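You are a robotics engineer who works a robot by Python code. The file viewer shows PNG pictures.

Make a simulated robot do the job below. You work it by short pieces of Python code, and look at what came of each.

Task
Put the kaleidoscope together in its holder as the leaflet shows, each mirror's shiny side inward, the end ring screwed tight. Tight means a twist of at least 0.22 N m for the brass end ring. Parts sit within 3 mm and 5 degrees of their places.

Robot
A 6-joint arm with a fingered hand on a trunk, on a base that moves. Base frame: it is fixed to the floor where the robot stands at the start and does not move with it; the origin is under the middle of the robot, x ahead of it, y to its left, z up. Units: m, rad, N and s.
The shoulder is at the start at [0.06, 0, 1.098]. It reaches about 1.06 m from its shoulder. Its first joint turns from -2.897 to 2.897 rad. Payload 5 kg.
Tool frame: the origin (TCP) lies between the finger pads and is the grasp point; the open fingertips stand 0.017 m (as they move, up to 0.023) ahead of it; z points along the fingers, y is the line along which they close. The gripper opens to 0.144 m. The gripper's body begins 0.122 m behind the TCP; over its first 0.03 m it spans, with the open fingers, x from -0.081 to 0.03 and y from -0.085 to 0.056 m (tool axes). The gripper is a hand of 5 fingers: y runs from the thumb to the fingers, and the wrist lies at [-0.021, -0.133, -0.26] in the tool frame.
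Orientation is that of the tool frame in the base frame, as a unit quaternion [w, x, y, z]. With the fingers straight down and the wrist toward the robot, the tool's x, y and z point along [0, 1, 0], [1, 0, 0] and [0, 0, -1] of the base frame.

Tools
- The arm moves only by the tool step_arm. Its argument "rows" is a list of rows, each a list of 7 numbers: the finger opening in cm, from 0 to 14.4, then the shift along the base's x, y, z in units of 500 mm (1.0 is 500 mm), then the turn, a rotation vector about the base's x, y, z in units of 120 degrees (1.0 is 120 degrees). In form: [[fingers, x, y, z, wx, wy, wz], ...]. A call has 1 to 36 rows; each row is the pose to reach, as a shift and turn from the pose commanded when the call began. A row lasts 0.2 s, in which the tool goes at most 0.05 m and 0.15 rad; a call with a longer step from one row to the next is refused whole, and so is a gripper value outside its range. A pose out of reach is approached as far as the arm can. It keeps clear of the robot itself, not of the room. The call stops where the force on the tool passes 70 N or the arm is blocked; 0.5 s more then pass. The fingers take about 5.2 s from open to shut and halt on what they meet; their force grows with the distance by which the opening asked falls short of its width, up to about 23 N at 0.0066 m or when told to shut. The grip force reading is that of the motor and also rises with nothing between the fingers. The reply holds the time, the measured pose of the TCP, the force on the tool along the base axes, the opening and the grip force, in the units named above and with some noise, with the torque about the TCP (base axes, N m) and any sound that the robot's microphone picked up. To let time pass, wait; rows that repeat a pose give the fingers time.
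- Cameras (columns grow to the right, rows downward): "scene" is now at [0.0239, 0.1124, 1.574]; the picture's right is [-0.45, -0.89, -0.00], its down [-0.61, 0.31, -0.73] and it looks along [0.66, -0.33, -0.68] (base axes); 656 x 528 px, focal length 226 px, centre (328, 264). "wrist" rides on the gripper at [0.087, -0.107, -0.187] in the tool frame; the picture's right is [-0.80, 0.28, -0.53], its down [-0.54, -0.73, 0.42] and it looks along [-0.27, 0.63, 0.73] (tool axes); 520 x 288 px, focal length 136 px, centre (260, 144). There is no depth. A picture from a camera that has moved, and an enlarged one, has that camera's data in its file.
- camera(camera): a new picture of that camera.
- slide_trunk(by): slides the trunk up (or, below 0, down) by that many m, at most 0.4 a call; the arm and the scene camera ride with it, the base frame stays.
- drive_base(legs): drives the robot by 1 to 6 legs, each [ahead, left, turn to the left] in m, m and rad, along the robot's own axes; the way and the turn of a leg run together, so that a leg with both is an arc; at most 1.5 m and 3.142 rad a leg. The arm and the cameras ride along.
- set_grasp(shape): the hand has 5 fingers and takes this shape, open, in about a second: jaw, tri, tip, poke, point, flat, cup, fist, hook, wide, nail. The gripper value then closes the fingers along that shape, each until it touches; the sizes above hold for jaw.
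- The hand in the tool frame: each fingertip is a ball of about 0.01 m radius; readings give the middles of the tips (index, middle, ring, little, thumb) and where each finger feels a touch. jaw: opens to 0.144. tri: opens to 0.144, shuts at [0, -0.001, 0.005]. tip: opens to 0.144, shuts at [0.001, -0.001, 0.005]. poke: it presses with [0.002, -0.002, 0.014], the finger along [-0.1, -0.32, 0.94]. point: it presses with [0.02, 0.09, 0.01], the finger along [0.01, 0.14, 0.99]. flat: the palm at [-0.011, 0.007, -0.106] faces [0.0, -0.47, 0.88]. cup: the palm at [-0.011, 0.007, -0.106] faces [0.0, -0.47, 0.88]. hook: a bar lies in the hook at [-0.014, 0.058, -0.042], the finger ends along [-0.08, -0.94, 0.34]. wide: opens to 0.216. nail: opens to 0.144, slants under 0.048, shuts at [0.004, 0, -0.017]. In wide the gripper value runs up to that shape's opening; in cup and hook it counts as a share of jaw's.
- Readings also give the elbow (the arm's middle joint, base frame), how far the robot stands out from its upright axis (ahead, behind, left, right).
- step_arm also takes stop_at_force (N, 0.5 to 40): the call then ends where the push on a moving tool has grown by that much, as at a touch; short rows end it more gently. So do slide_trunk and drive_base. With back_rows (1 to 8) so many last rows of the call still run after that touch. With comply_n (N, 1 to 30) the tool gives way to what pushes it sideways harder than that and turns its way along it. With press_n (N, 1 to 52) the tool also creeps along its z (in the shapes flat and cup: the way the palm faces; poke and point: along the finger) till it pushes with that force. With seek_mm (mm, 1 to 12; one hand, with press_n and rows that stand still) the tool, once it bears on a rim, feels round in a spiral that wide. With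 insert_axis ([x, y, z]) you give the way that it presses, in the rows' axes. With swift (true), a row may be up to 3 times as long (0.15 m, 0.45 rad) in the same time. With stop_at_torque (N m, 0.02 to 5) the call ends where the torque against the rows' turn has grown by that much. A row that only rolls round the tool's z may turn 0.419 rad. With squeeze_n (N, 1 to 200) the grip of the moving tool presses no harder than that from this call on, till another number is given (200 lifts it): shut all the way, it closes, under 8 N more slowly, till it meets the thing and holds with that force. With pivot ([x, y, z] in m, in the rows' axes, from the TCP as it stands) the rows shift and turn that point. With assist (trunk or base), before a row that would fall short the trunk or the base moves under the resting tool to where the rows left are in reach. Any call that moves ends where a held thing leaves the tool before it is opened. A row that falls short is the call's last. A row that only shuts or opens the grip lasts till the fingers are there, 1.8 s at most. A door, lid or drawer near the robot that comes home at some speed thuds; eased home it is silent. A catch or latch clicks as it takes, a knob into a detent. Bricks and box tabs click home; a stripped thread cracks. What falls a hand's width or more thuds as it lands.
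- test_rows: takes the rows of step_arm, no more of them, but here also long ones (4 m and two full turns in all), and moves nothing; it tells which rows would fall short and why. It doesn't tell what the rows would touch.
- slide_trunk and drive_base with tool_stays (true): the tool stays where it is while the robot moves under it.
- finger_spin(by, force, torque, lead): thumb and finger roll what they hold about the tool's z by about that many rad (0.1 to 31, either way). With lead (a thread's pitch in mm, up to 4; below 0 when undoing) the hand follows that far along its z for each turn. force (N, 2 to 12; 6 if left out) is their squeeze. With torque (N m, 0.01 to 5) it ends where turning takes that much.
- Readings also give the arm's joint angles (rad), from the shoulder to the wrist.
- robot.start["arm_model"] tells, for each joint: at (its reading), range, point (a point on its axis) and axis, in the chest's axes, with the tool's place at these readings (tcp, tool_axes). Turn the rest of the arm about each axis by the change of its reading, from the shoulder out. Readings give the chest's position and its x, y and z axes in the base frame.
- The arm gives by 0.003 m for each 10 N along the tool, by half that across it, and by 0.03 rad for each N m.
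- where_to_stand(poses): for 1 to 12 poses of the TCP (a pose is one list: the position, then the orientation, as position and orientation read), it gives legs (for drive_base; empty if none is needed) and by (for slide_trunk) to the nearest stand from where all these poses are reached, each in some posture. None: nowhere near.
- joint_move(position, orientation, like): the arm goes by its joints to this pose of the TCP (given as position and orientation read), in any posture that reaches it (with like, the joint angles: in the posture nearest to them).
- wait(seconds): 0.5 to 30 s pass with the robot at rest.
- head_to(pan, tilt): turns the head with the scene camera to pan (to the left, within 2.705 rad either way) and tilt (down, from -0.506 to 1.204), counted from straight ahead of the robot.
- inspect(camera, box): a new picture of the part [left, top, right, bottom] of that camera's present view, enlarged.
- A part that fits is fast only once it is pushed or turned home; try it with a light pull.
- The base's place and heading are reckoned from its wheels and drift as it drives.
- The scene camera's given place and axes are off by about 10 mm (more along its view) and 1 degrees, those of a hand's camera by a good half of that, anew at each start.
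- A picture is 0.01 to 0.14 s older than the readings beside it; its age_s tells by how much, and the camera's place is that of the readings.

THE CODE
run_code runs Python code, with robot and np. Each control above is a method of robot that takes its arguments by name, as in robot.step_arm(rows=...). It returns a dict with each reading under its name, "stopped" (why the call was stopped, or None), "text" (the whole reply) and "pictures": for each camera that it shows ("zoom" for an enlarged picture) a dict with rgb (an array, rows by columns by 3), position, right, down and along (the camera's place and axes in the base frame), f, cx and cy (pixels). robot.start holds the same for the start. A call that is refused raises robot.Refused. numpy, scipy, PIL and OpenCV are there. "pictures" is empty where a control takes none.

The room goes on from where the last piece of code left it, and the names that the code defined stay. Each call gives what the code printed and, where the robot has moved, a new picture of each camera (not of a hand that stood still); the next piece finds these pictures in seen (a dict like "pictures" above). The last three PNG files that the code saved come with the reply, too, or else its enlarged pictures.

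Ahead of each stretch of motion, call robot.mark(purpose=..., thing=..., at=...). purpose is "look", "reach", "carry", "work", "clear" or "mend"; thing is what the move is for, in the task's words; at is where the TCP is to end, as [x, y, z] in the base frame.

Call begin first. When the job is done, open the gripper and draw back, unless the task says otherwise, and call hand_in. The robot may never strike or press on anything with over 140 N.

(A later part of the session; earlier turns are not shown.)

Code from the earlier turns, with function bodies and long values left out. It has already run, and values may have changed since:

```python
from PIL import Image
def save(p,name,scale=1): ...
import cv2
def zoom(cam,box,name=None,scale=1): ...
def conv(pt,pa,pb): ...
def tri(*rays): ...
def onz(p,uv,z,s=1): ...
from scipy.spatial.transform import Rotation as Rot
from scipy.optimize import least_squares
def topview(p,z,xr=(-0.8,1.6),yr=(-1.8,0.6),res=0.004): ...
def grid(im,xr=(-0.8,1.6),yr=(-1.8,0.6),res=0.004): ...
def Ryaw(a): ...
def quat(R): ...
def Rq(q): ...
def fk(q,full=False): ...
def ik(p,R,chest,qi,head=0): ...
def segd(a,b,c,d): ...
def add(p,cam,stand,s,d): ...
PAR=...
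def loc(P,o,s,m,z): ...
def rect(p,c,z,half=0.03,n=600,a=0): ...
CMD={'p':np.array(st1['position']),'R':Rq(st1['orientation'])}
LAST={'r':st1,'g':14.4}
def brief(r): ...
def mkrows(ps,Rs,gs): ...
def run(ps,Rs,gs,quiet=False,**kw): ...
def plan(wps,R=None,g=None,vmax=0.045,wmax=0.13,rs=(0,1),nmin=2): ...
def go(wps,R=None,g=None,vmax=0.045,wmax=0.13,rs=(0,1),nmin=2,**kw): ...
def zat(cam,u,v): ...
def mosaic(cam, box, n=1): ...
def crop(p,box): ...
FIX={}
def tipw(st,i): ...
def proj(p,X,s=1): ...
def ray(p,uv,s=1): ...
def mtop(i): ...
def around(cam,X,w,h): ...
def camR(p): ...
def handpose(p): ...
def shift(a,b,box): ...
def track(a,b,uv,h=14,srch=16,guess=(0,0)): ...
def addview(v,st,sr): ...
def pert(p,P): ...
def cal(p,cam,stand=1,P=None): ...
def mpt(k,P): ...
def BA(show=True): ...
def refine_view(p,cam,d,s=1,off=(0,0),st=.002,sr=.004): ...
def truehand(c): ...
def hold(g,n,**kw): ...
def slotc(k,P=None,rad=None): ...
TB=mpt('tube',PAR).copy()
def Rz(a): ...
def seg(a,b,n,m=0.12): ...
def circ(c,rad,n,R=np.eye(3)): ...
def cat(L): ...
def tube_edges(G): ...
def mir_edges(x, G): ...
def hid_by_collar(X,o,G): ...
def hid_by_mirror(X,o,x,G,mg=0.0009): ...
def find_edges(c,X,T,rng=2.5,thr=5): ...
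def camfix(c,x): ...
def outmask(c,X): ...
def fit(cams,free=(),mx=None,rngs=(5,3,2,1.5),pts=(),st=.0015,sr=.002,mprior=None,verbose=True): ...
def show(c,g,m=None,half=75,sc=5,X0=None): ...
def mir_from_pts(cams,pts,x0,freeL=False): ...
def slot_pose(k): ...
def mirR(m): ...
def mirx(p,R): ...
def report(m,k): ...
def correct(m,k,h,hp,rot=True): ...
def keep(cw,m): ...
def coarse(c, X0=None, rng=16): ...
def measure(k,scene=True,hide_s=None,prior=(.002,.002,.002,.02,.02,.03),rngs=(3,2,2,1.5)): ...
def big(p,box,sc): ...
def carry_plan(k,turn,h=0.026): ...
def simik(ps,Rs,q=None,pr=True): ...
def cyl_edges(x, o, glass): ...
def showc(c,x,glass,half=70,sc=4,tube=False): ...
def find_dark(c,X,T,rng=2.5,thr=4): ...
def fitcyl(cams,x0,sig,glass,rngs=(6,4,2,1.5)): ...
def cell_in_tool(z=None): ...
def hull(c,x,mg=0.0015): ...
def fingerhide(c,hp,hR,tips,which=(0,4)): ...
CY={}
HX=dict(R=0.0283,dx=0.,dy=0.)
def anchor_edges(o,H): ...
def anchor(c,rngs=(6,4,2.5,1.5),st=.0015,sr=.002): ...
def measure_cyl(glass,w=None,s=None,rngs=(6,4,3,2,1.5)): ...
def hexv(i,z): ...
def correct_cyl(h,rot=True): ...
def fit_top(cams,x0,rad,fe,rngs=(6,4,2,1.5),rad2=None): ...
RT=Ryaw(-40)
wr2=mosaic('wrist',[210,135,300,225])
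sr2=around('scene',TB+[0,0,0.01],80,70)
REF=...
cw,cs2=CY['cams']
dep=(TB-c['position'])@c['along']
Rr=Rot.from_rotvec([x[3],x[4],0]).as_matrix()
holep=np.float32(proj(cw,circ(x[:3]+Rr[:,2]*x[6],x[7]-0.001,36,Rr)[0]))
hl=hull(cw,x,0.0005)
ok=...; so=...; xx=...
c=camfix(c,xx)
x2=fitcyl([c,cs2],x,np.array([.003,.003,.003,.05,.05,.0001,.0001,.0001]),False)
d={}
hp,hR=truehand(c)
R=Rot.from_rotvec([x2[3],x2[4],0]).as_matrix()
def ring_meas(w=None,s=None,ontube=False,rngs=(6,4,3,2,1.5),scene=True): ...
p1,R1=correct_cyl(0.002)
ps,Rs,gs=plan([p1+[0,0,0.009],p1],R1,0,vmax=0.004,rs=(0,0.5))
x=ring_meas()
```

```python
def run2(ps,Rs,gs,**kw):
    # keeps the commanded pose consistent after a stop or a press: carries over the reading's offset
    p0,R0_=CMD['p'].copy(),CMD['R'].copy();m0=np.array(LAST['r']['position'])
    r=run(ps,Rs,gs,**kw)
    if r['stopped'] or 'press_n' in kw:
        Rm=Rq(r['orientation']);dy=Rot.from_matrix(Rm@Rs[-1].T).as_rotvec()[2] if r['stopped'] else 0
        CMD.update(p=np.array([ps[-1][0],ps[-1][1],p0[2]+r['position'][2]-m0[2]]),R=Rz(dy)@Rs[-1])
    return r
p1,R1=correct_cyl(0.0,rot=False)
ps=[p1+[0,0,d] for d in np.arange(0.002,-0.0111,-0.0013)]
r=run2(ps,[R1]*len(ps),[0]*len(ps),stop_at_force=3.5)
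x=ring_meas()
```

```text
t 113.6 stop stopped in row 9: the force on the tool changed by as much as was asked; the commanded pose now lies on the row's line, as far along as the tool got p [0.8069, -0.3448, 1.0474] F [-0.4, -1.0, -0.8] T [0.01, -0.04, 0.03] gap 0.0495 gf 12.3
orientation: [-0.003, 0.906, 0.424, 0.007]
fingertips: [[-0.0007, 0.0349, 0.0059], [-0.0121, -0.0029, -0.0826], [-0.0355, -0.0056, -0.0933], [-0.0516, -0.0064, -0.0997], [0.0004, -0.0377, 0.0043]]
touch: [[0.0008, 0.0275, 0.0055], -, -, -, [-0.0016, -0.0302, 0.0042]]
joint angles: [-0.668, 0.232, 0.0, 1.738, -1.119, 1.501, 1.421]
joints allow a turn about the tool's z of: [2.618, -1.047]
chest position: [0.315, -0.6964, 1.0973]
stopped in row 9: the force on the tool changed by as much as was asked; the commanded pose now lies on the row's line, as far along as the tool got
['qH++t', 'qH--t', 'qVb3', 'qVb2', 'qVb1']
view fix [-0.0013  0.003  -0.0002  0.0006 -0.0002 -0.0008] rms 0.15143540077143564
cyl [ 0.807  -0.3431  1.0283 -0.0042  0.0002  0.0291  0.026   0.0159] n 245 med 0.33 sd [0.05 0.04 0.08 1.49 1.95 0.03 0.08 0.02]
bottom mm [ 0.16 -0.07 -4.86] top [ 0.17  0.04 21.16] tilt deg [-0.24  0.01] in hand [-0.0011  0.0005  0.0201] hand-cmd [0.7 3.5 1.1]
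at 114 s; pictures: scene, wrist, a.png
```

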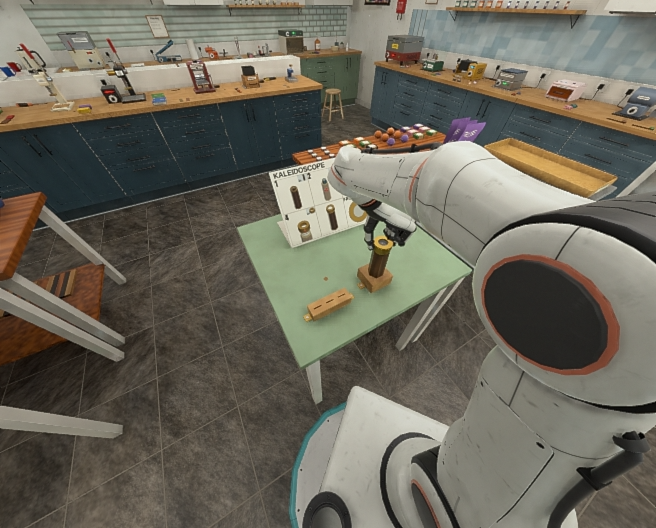

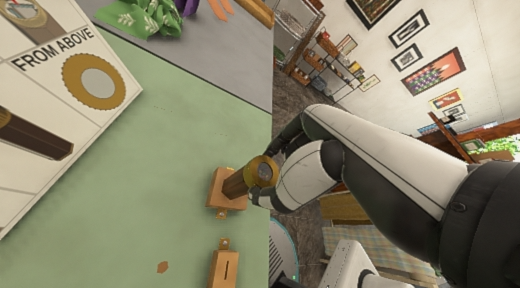

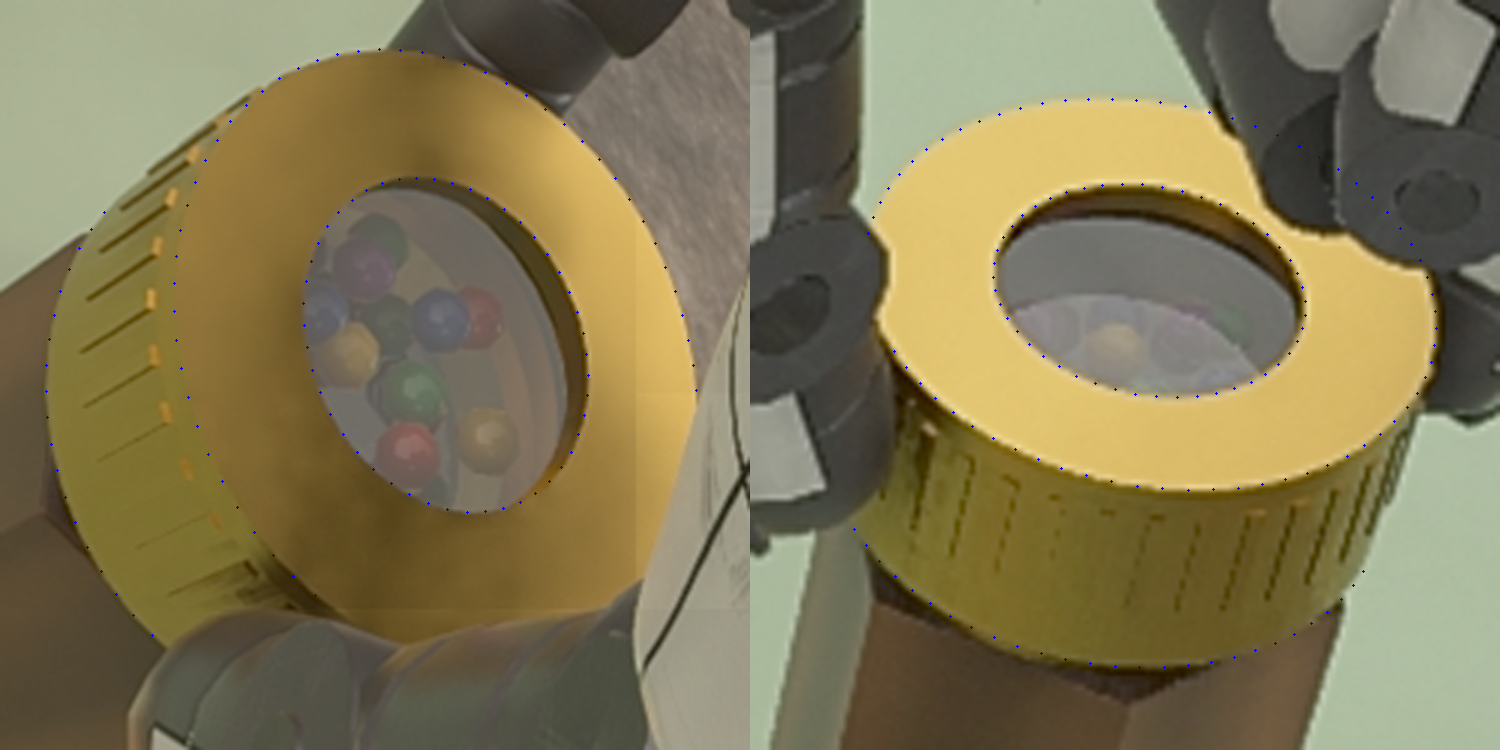

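```python
robot.mark(purpose='work',thing='brass end ring',at=[float(CMD['p'][0]),float(CMD['p'][1]),1.042])
r=robot.finger_spin(by=3.1,force=7,torque=0.15,lead=2.0);LAST['r']=r;brief(r)
x=ring_meas(ontube=True)
```

```text
t 126.3 stop None p [0.8075, -0.3438, 1.0485] F [-0.3, 0.2, -0.7] T [-0.01, 0.0, 0.0] gap 0.0493 gf 0.1
orientation: [-0.003, 0.906, 0.424, 0.007]
fingertips: [[0.0105, 0.0373, 0.0061], [-0.011, -0.0045, -0.0727], [-0.0351, -0.0091, -0.0839], [-0.0521, -0.009, -0.0935], [-0.0135, -0.0395, 0.0045]]
joint angles: [-0.668, 0.234, 0.0, 1.74, -1.119, 1.497, 1.424]
chest position: [0.315, -0.6964, 1.0974]
fingers rolled: 3.124
strokes: 6
['qH++t', 'qH--t', 'qVb3', 'qVb2', 'qVb1', 'qscrew']
view fix [ 0.0008  0.0032  0.0005  0.0005 -0.0004 -0.0005] rms 0.26774517725846
cyl [ 0.807  -0.3429  1.0274 -0.0017 -0.0012  0.0291  0.026   0.0159] n 241 med 0.29 sd [0.06 0.04 0.08 1.52 1.97 0.03 0.08 0.02]
bottom mm [ 0.12  0.16 -5.8 ] top [ 0.09  0.2  20.21] tilt deg [-0.1  -0.07] in hand [-0.0008  0.0006  0.0192] hand-cmd [ 0.4  3.6 -0.8]
at 127 s; pictures: scene, wrist, a.png
```

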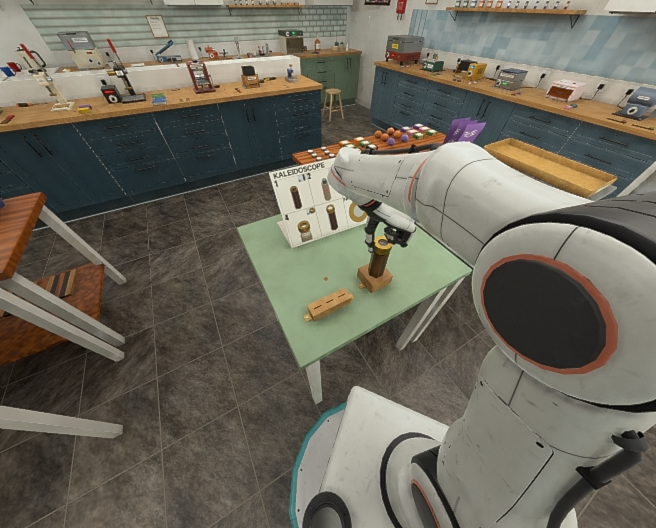

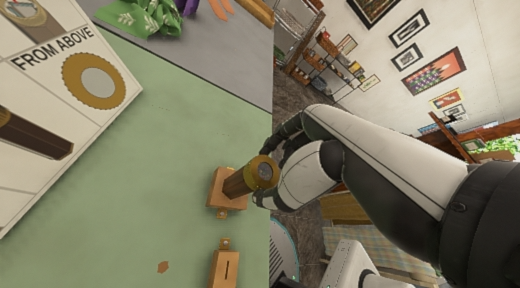

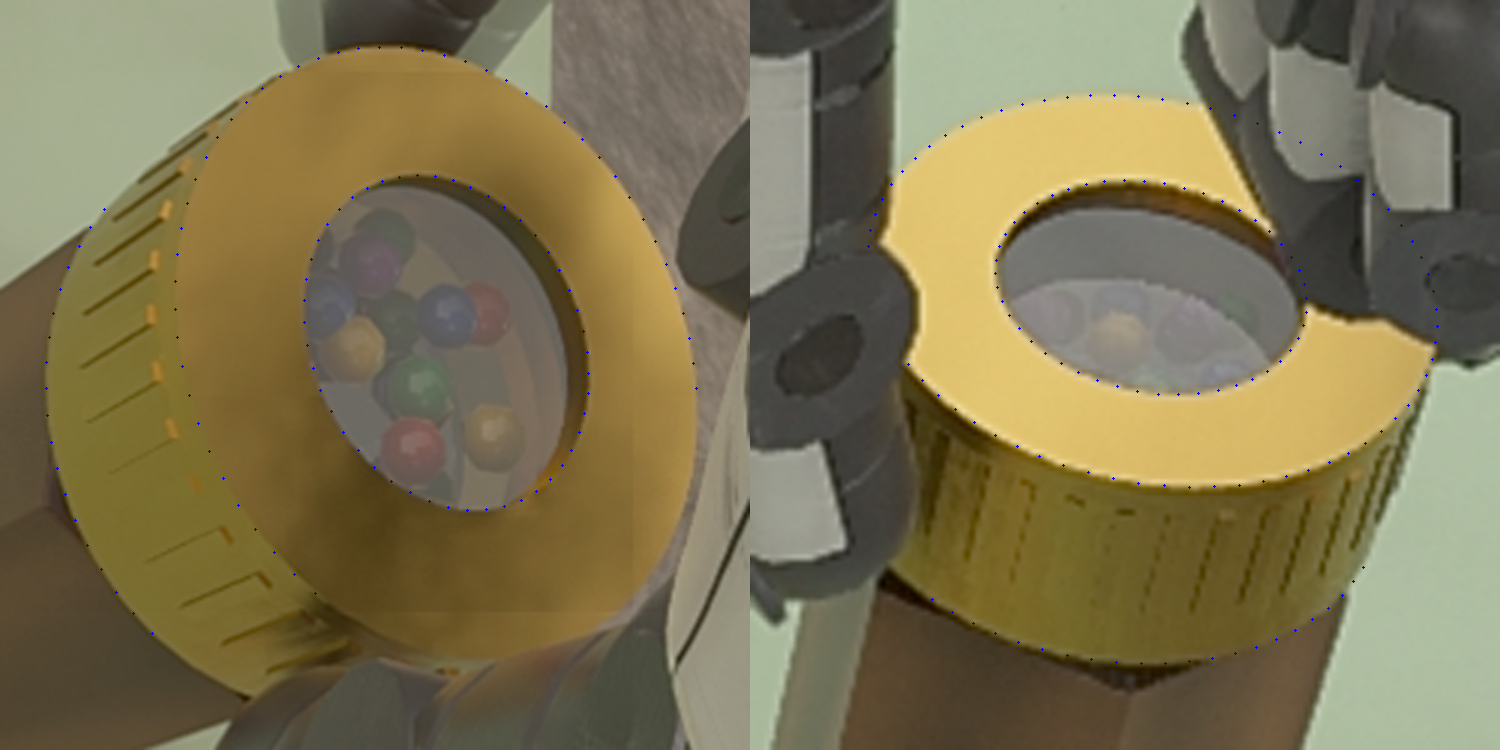

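```python
r=robot.finger_spin(by=18,force=8,torque=0.3,lead=2.0);LAST['r']=r;brief(r)
x=CY['x'].copy();CY['x'][2]-=min(0.004,r.get('fingers rolled',0)/6.283*0.0018)
x=ring_meas(ontube=True)
```

```text
t 177.9 stop the twist at the wrist rose to the torque asked for p [0.8058, -0.3451, 1.0441] F [0.5, -0.1, -1.0] T [0.01, -0.01, -0.01] gap 0.0684 gf 0.0
orientation: [-0.005, 0.995, 0.099, 0.007]
mean force: [0.17, -0.24, 0.38]
fingertips: [[-0.0003, 0.0429, 0.0069], [-0.0116, -0.0061, -0.0664], [-0.0347, -0.0097, -0.0788], [-0.0522, -0.0112, -0.0901], [0.0, -0.0456, 0.004]]
joint angles: [-0.635, 0.478, 0.0, 1.401, -1.187, 2.063, 1.614]
chest position: [0.3152, -0.6962, 1.0974]
fingers rolled: 12.497
strokes: 19
stopped: the twist at the wrist rose to the torque asked for
[]
Traceback (most recent call last):
  File "code65", line 4, in <module>
    x=ring_meas(ontube=True)
  File "code62", line 17, in ring_meas
    print(list(d));cw=refine_view(w,'w',d,st=.003,sr=.002);cs=cal(s,'s');cs.update(st=.0007,sr=.001)
                      ~~~~~~~~~~~^^^^^^^^^^^^^^^^^^^^^^^^^
  File "code21", line 8, in refine_view
    so=least_squares(f,np.zeros(6),x_scale=.001);print('view fix',so.x,'rms',so.fun[:-6].std()*.6);return mk(so.x)
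  File "code21", line 7, in <lambda>
    f=lambda x:np.r_[np.concatenate([(proj(mk(x),mpt(k,PAR))-np.array(uv)/s-off)/.6 for k,uv in d.items()]),x[:3]/st,x[3:]/sr]
                     ~~~~~~~~~~~~~~^^^^^^^^^^^^^^^^^^^^^^^^^^^^^^^^^^^^^^^^^^^^^^^^^^^^^^^^^^^^^^^^^^^^^^^^
ValueError: need at least one array to concatenate
at 178 s; pictures: scene, wrist, 339_zoom.png, 340_zoom.png, 342_zoom.png
```

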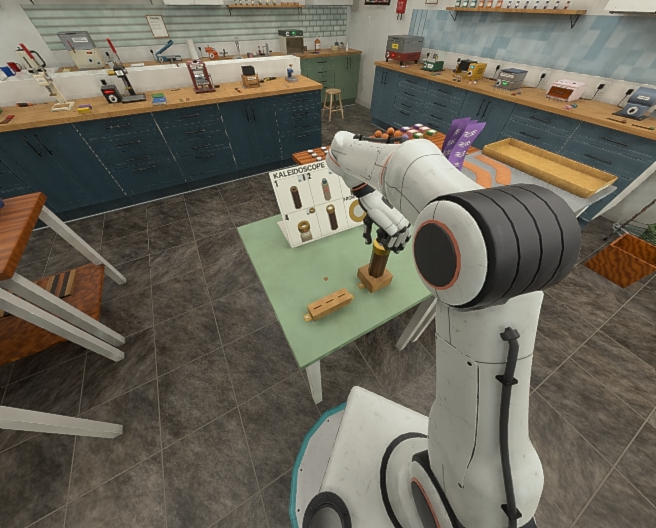

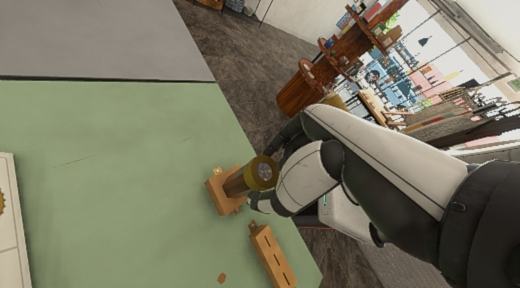

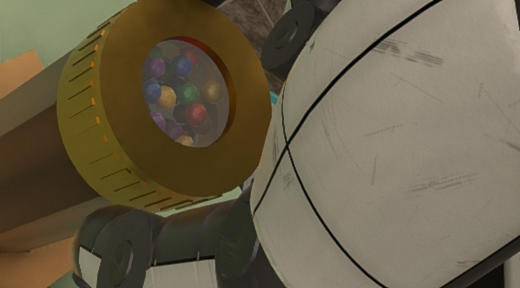

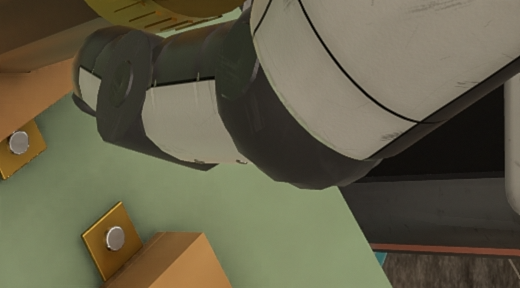

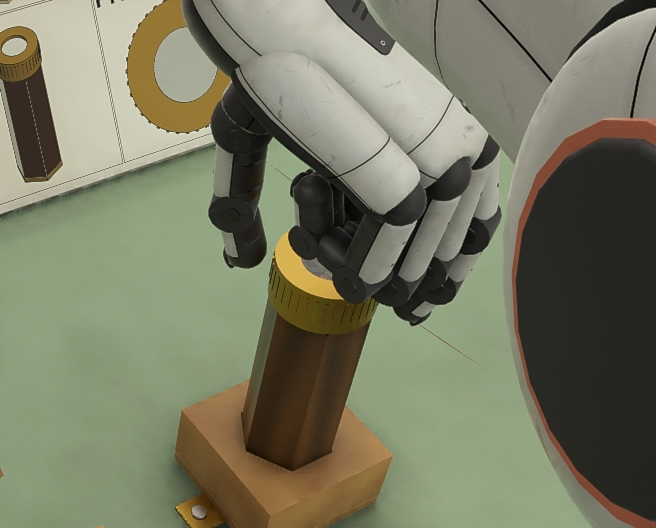

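```python
wr3=mosaic('wrist',[200,135,290,225]);save(wr3,'b.png',2)
s=around('scene',TB+[0,0,0.01],80,70);save(s,'c.png',2)
s0,e0=REF['s'];sh=[track(s0,s,uv,10,6) for uv in e0.values()];print(sh);sh=np.mean([p-uv-[s['cx']-s0['cx'],s['cy']-s0['cy']] for (p,cf),uv in zip(sh,e0.values()) if cf>0.95],0)
cs3=dict(REF['cs']);cs3.update(rgb=s['rgb'],cx=s['cx']+sh[0],cy=s['cy']+sh[1],hide=[])
x=fitcyl([cs3],np.r_[TB+[0.0001,0.0001,-0.0095],0,0,CY['dims']],np.array([.00005,.00005,.003,.02,.02,.00005,.00005,.00005]),False);print((x[:3]-TB)*1e3,np.degrees(x[3:5]))
Image.fromarray(showc(cs3,x,False,75,5)).save('a.png')
```

```text
[(array([ 97.1782, 356.1783]), np.float32(0.9908138)), (array([307.8127, 401.8697]), np.float32(0.987114)), (array([240.5723, 277.7558]), np.float32(0.2668261))]
cyl [ 0.8069 -0.343   1.0241  0.0038  0.0016  0.0291  0.0259  0.0159] n 114 med 0.31 sd [0.05 0.07 0.14 2.79 3.42 0.04 0.05 0.04]
[ 0.1108  0.0536 -9.0651] [0.216 0.092]
at 178 s; pictures: b.png, c.png, a.png
```

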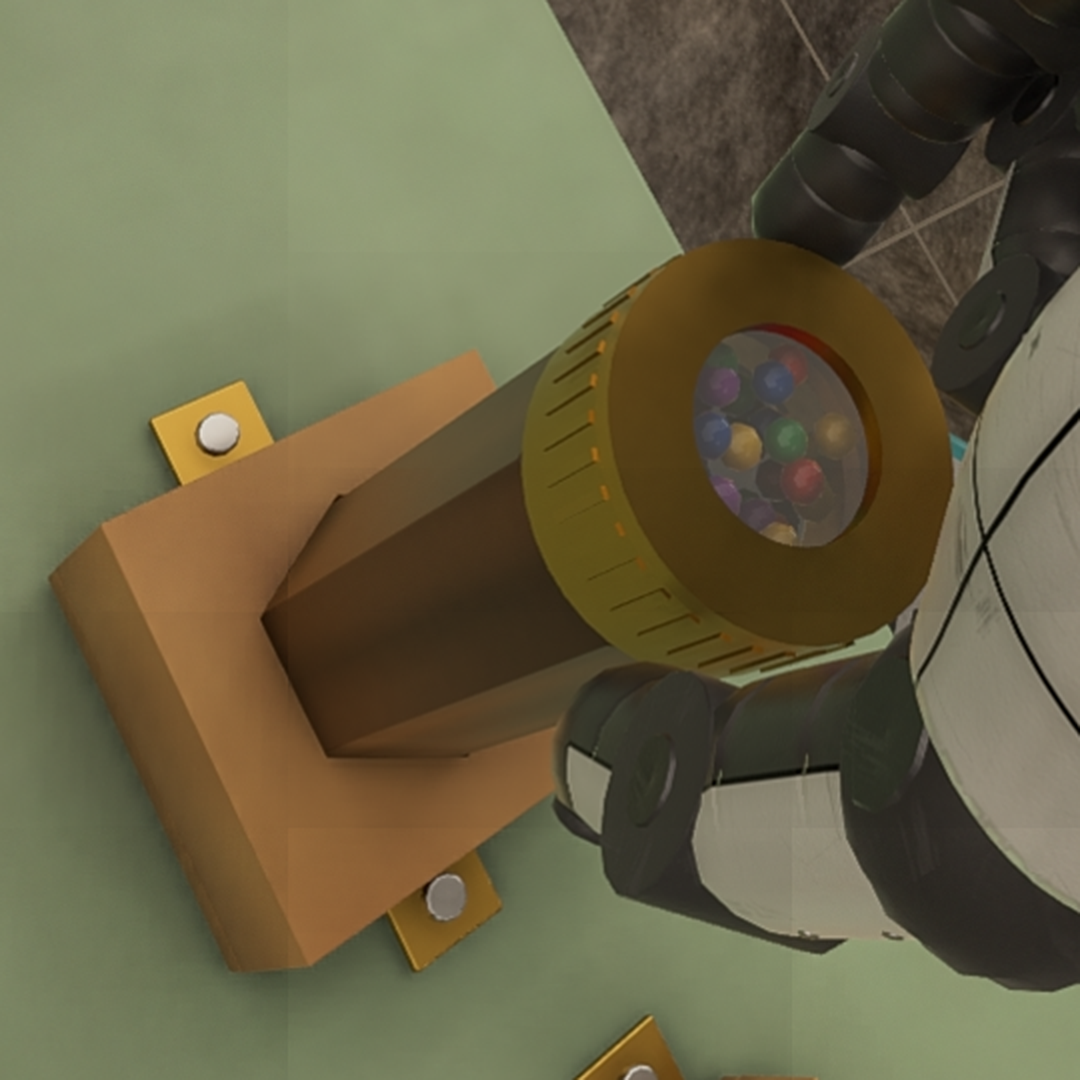

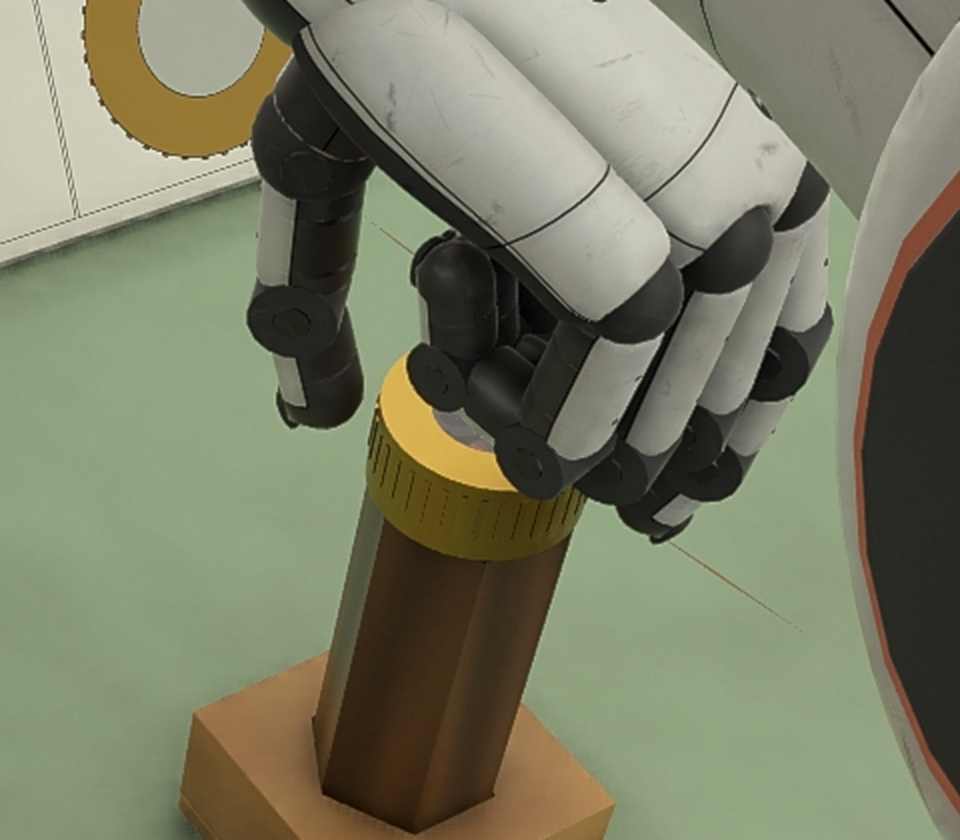

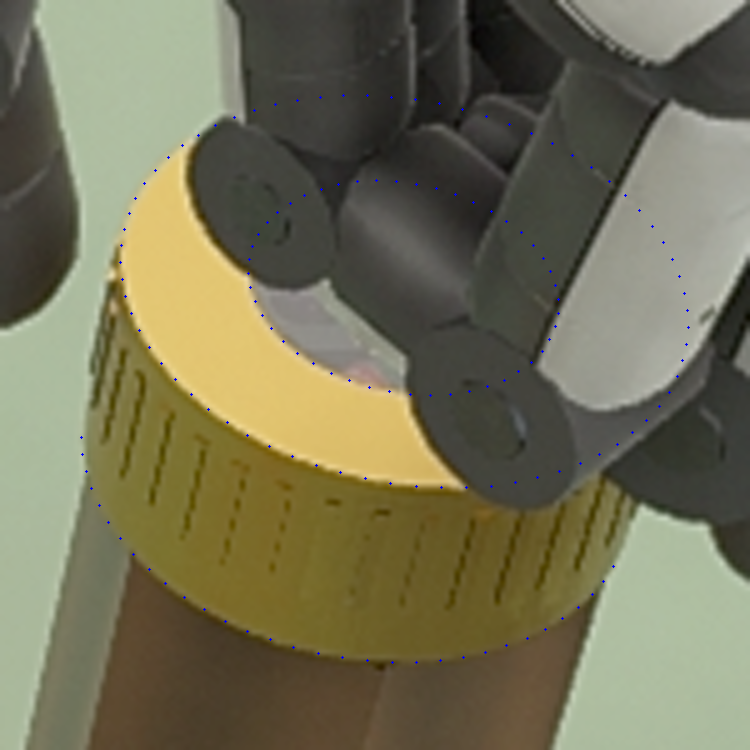

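```python
r=LAST['r'];CMD.update(p=np.array(r['position']),R=Rq(r['orientation']));LAST['g']=6.9
e=CMD['p']+[-0.03,-0.08,0.12]
pl=plan([CMD['p']+[0,0,0.045],e],None,10.0,vmax=0.03)
t=robot.test_rows(rows=mkrows(*pl))['text'];print(t)
if 'every row is in reach' in t:
    robot.mark(purpose='clear',thing='kaleidoscope',at=[float(v) for v in e])
    r=run(*pl)
s=mosaic('scene',[255,150,410,330]);save(s,'a.png',1)
w=around('wrist',TB,80,70);save(w,'b.png',2)
```

```text
every row is in reach
fingertips at the last pose, as now bent (base frame): [[0.786, -0.468, 1.158], [0.763, -0.423, 1.231], [0.74, -0.423, 1.243], [0.723, -0.425, 1.253], [0.768, -0.38, 1.161]]
t 179.8 stop None p [0.7781, -0.4247, 1.1656] F [0.9, 0.6, -0.4] T [-0.04, 0.0, -0.05] gap 0.0988 gf 0.1
orientation: [-0.007, 0.995, 0.099, 0.007]
fingertips: [[-0.0005, 0.0597, 0.0059], [-0.0128, -0.0051, -0.0676], [-0.0351, -0.0096, -0.0773], [-0.0525, -0.0121, -0.0879], [0.0007, -0.061, 0.004]]
joint angles: [-0.581, 0.195, 0.0, 1.494, -1.353, 2.281, 1.342]
joints allow a turn about the tool's z of: [0.524, -3.84]
chest position: [0.315, -0.6966, 1.0974]
at 180 s; pictures: scene, wrist, a.png, b.png
```

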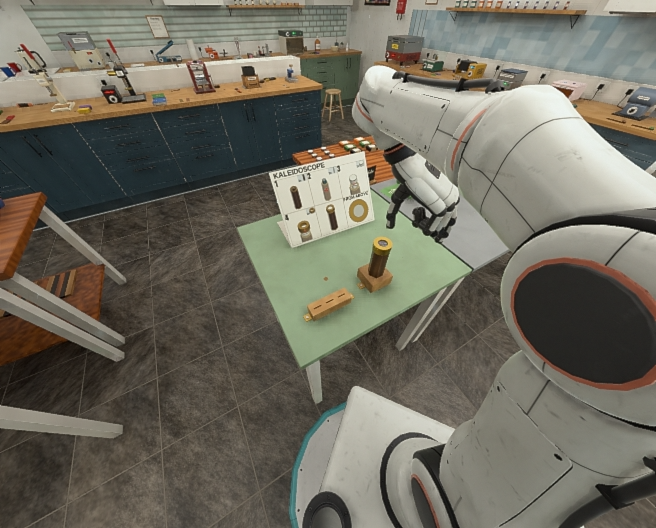

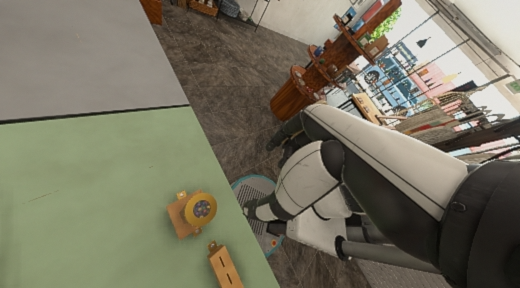

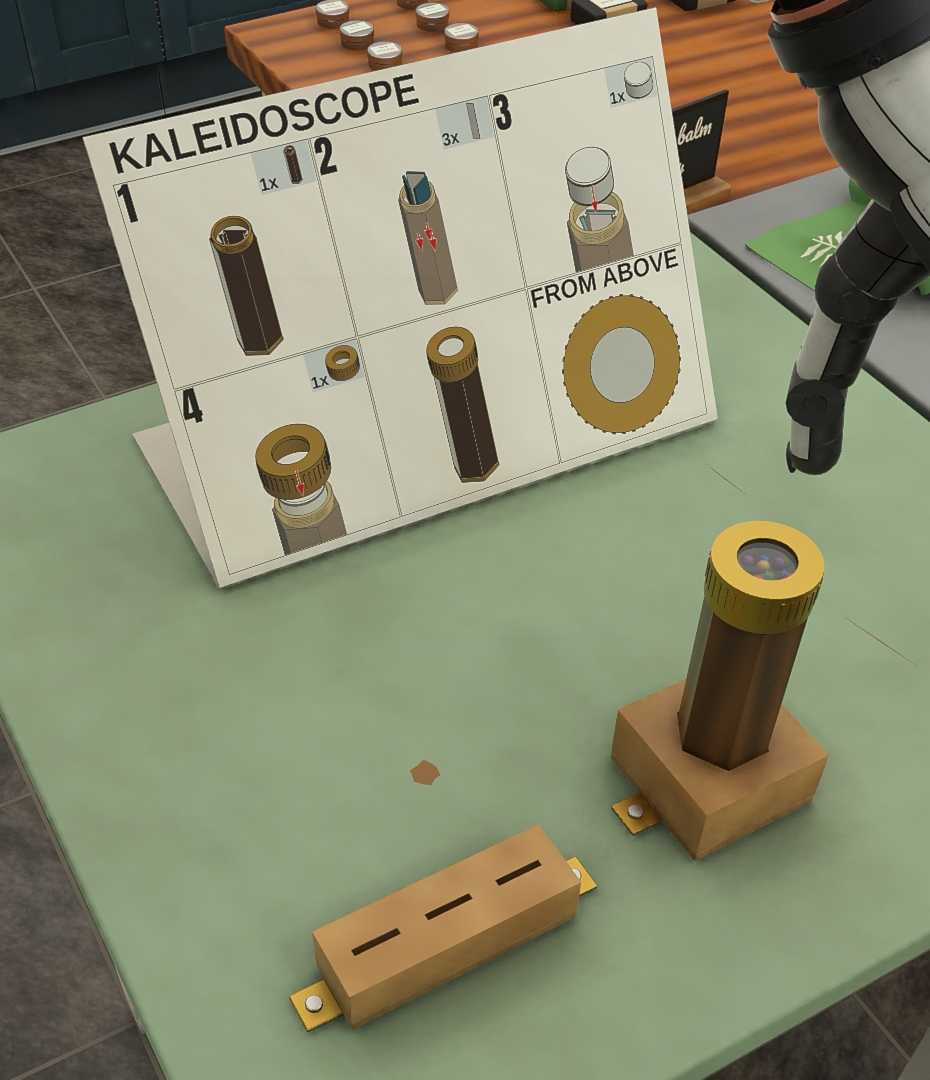

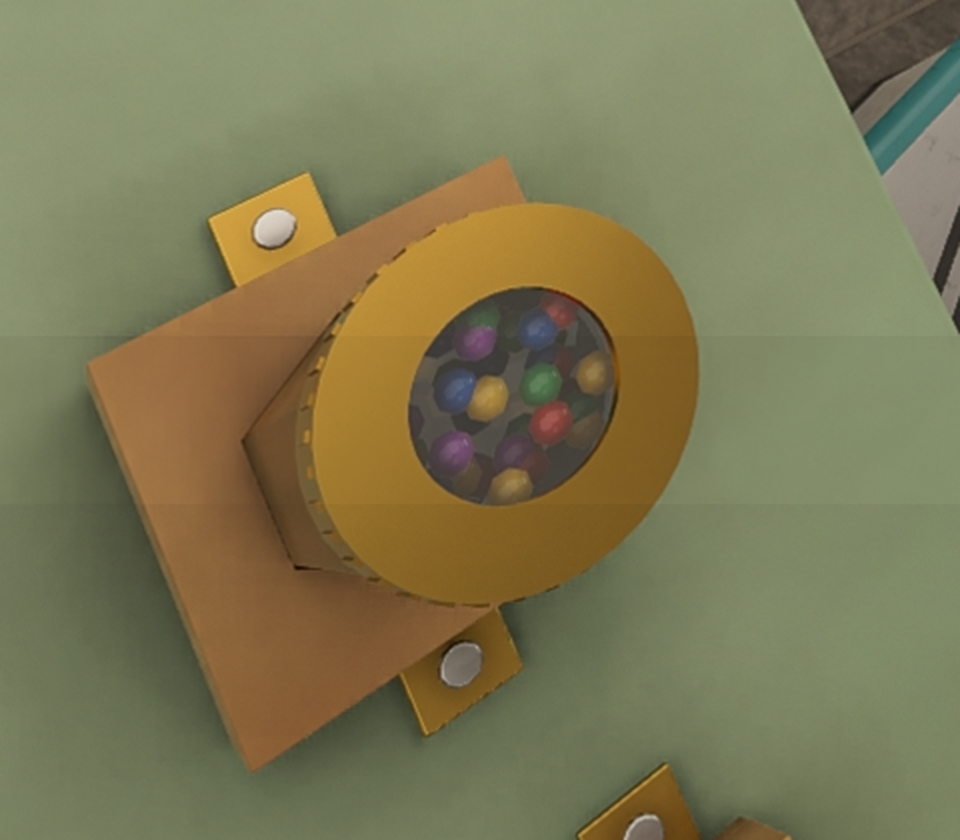

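Request:
hand_in()

```text
Handed in.
```

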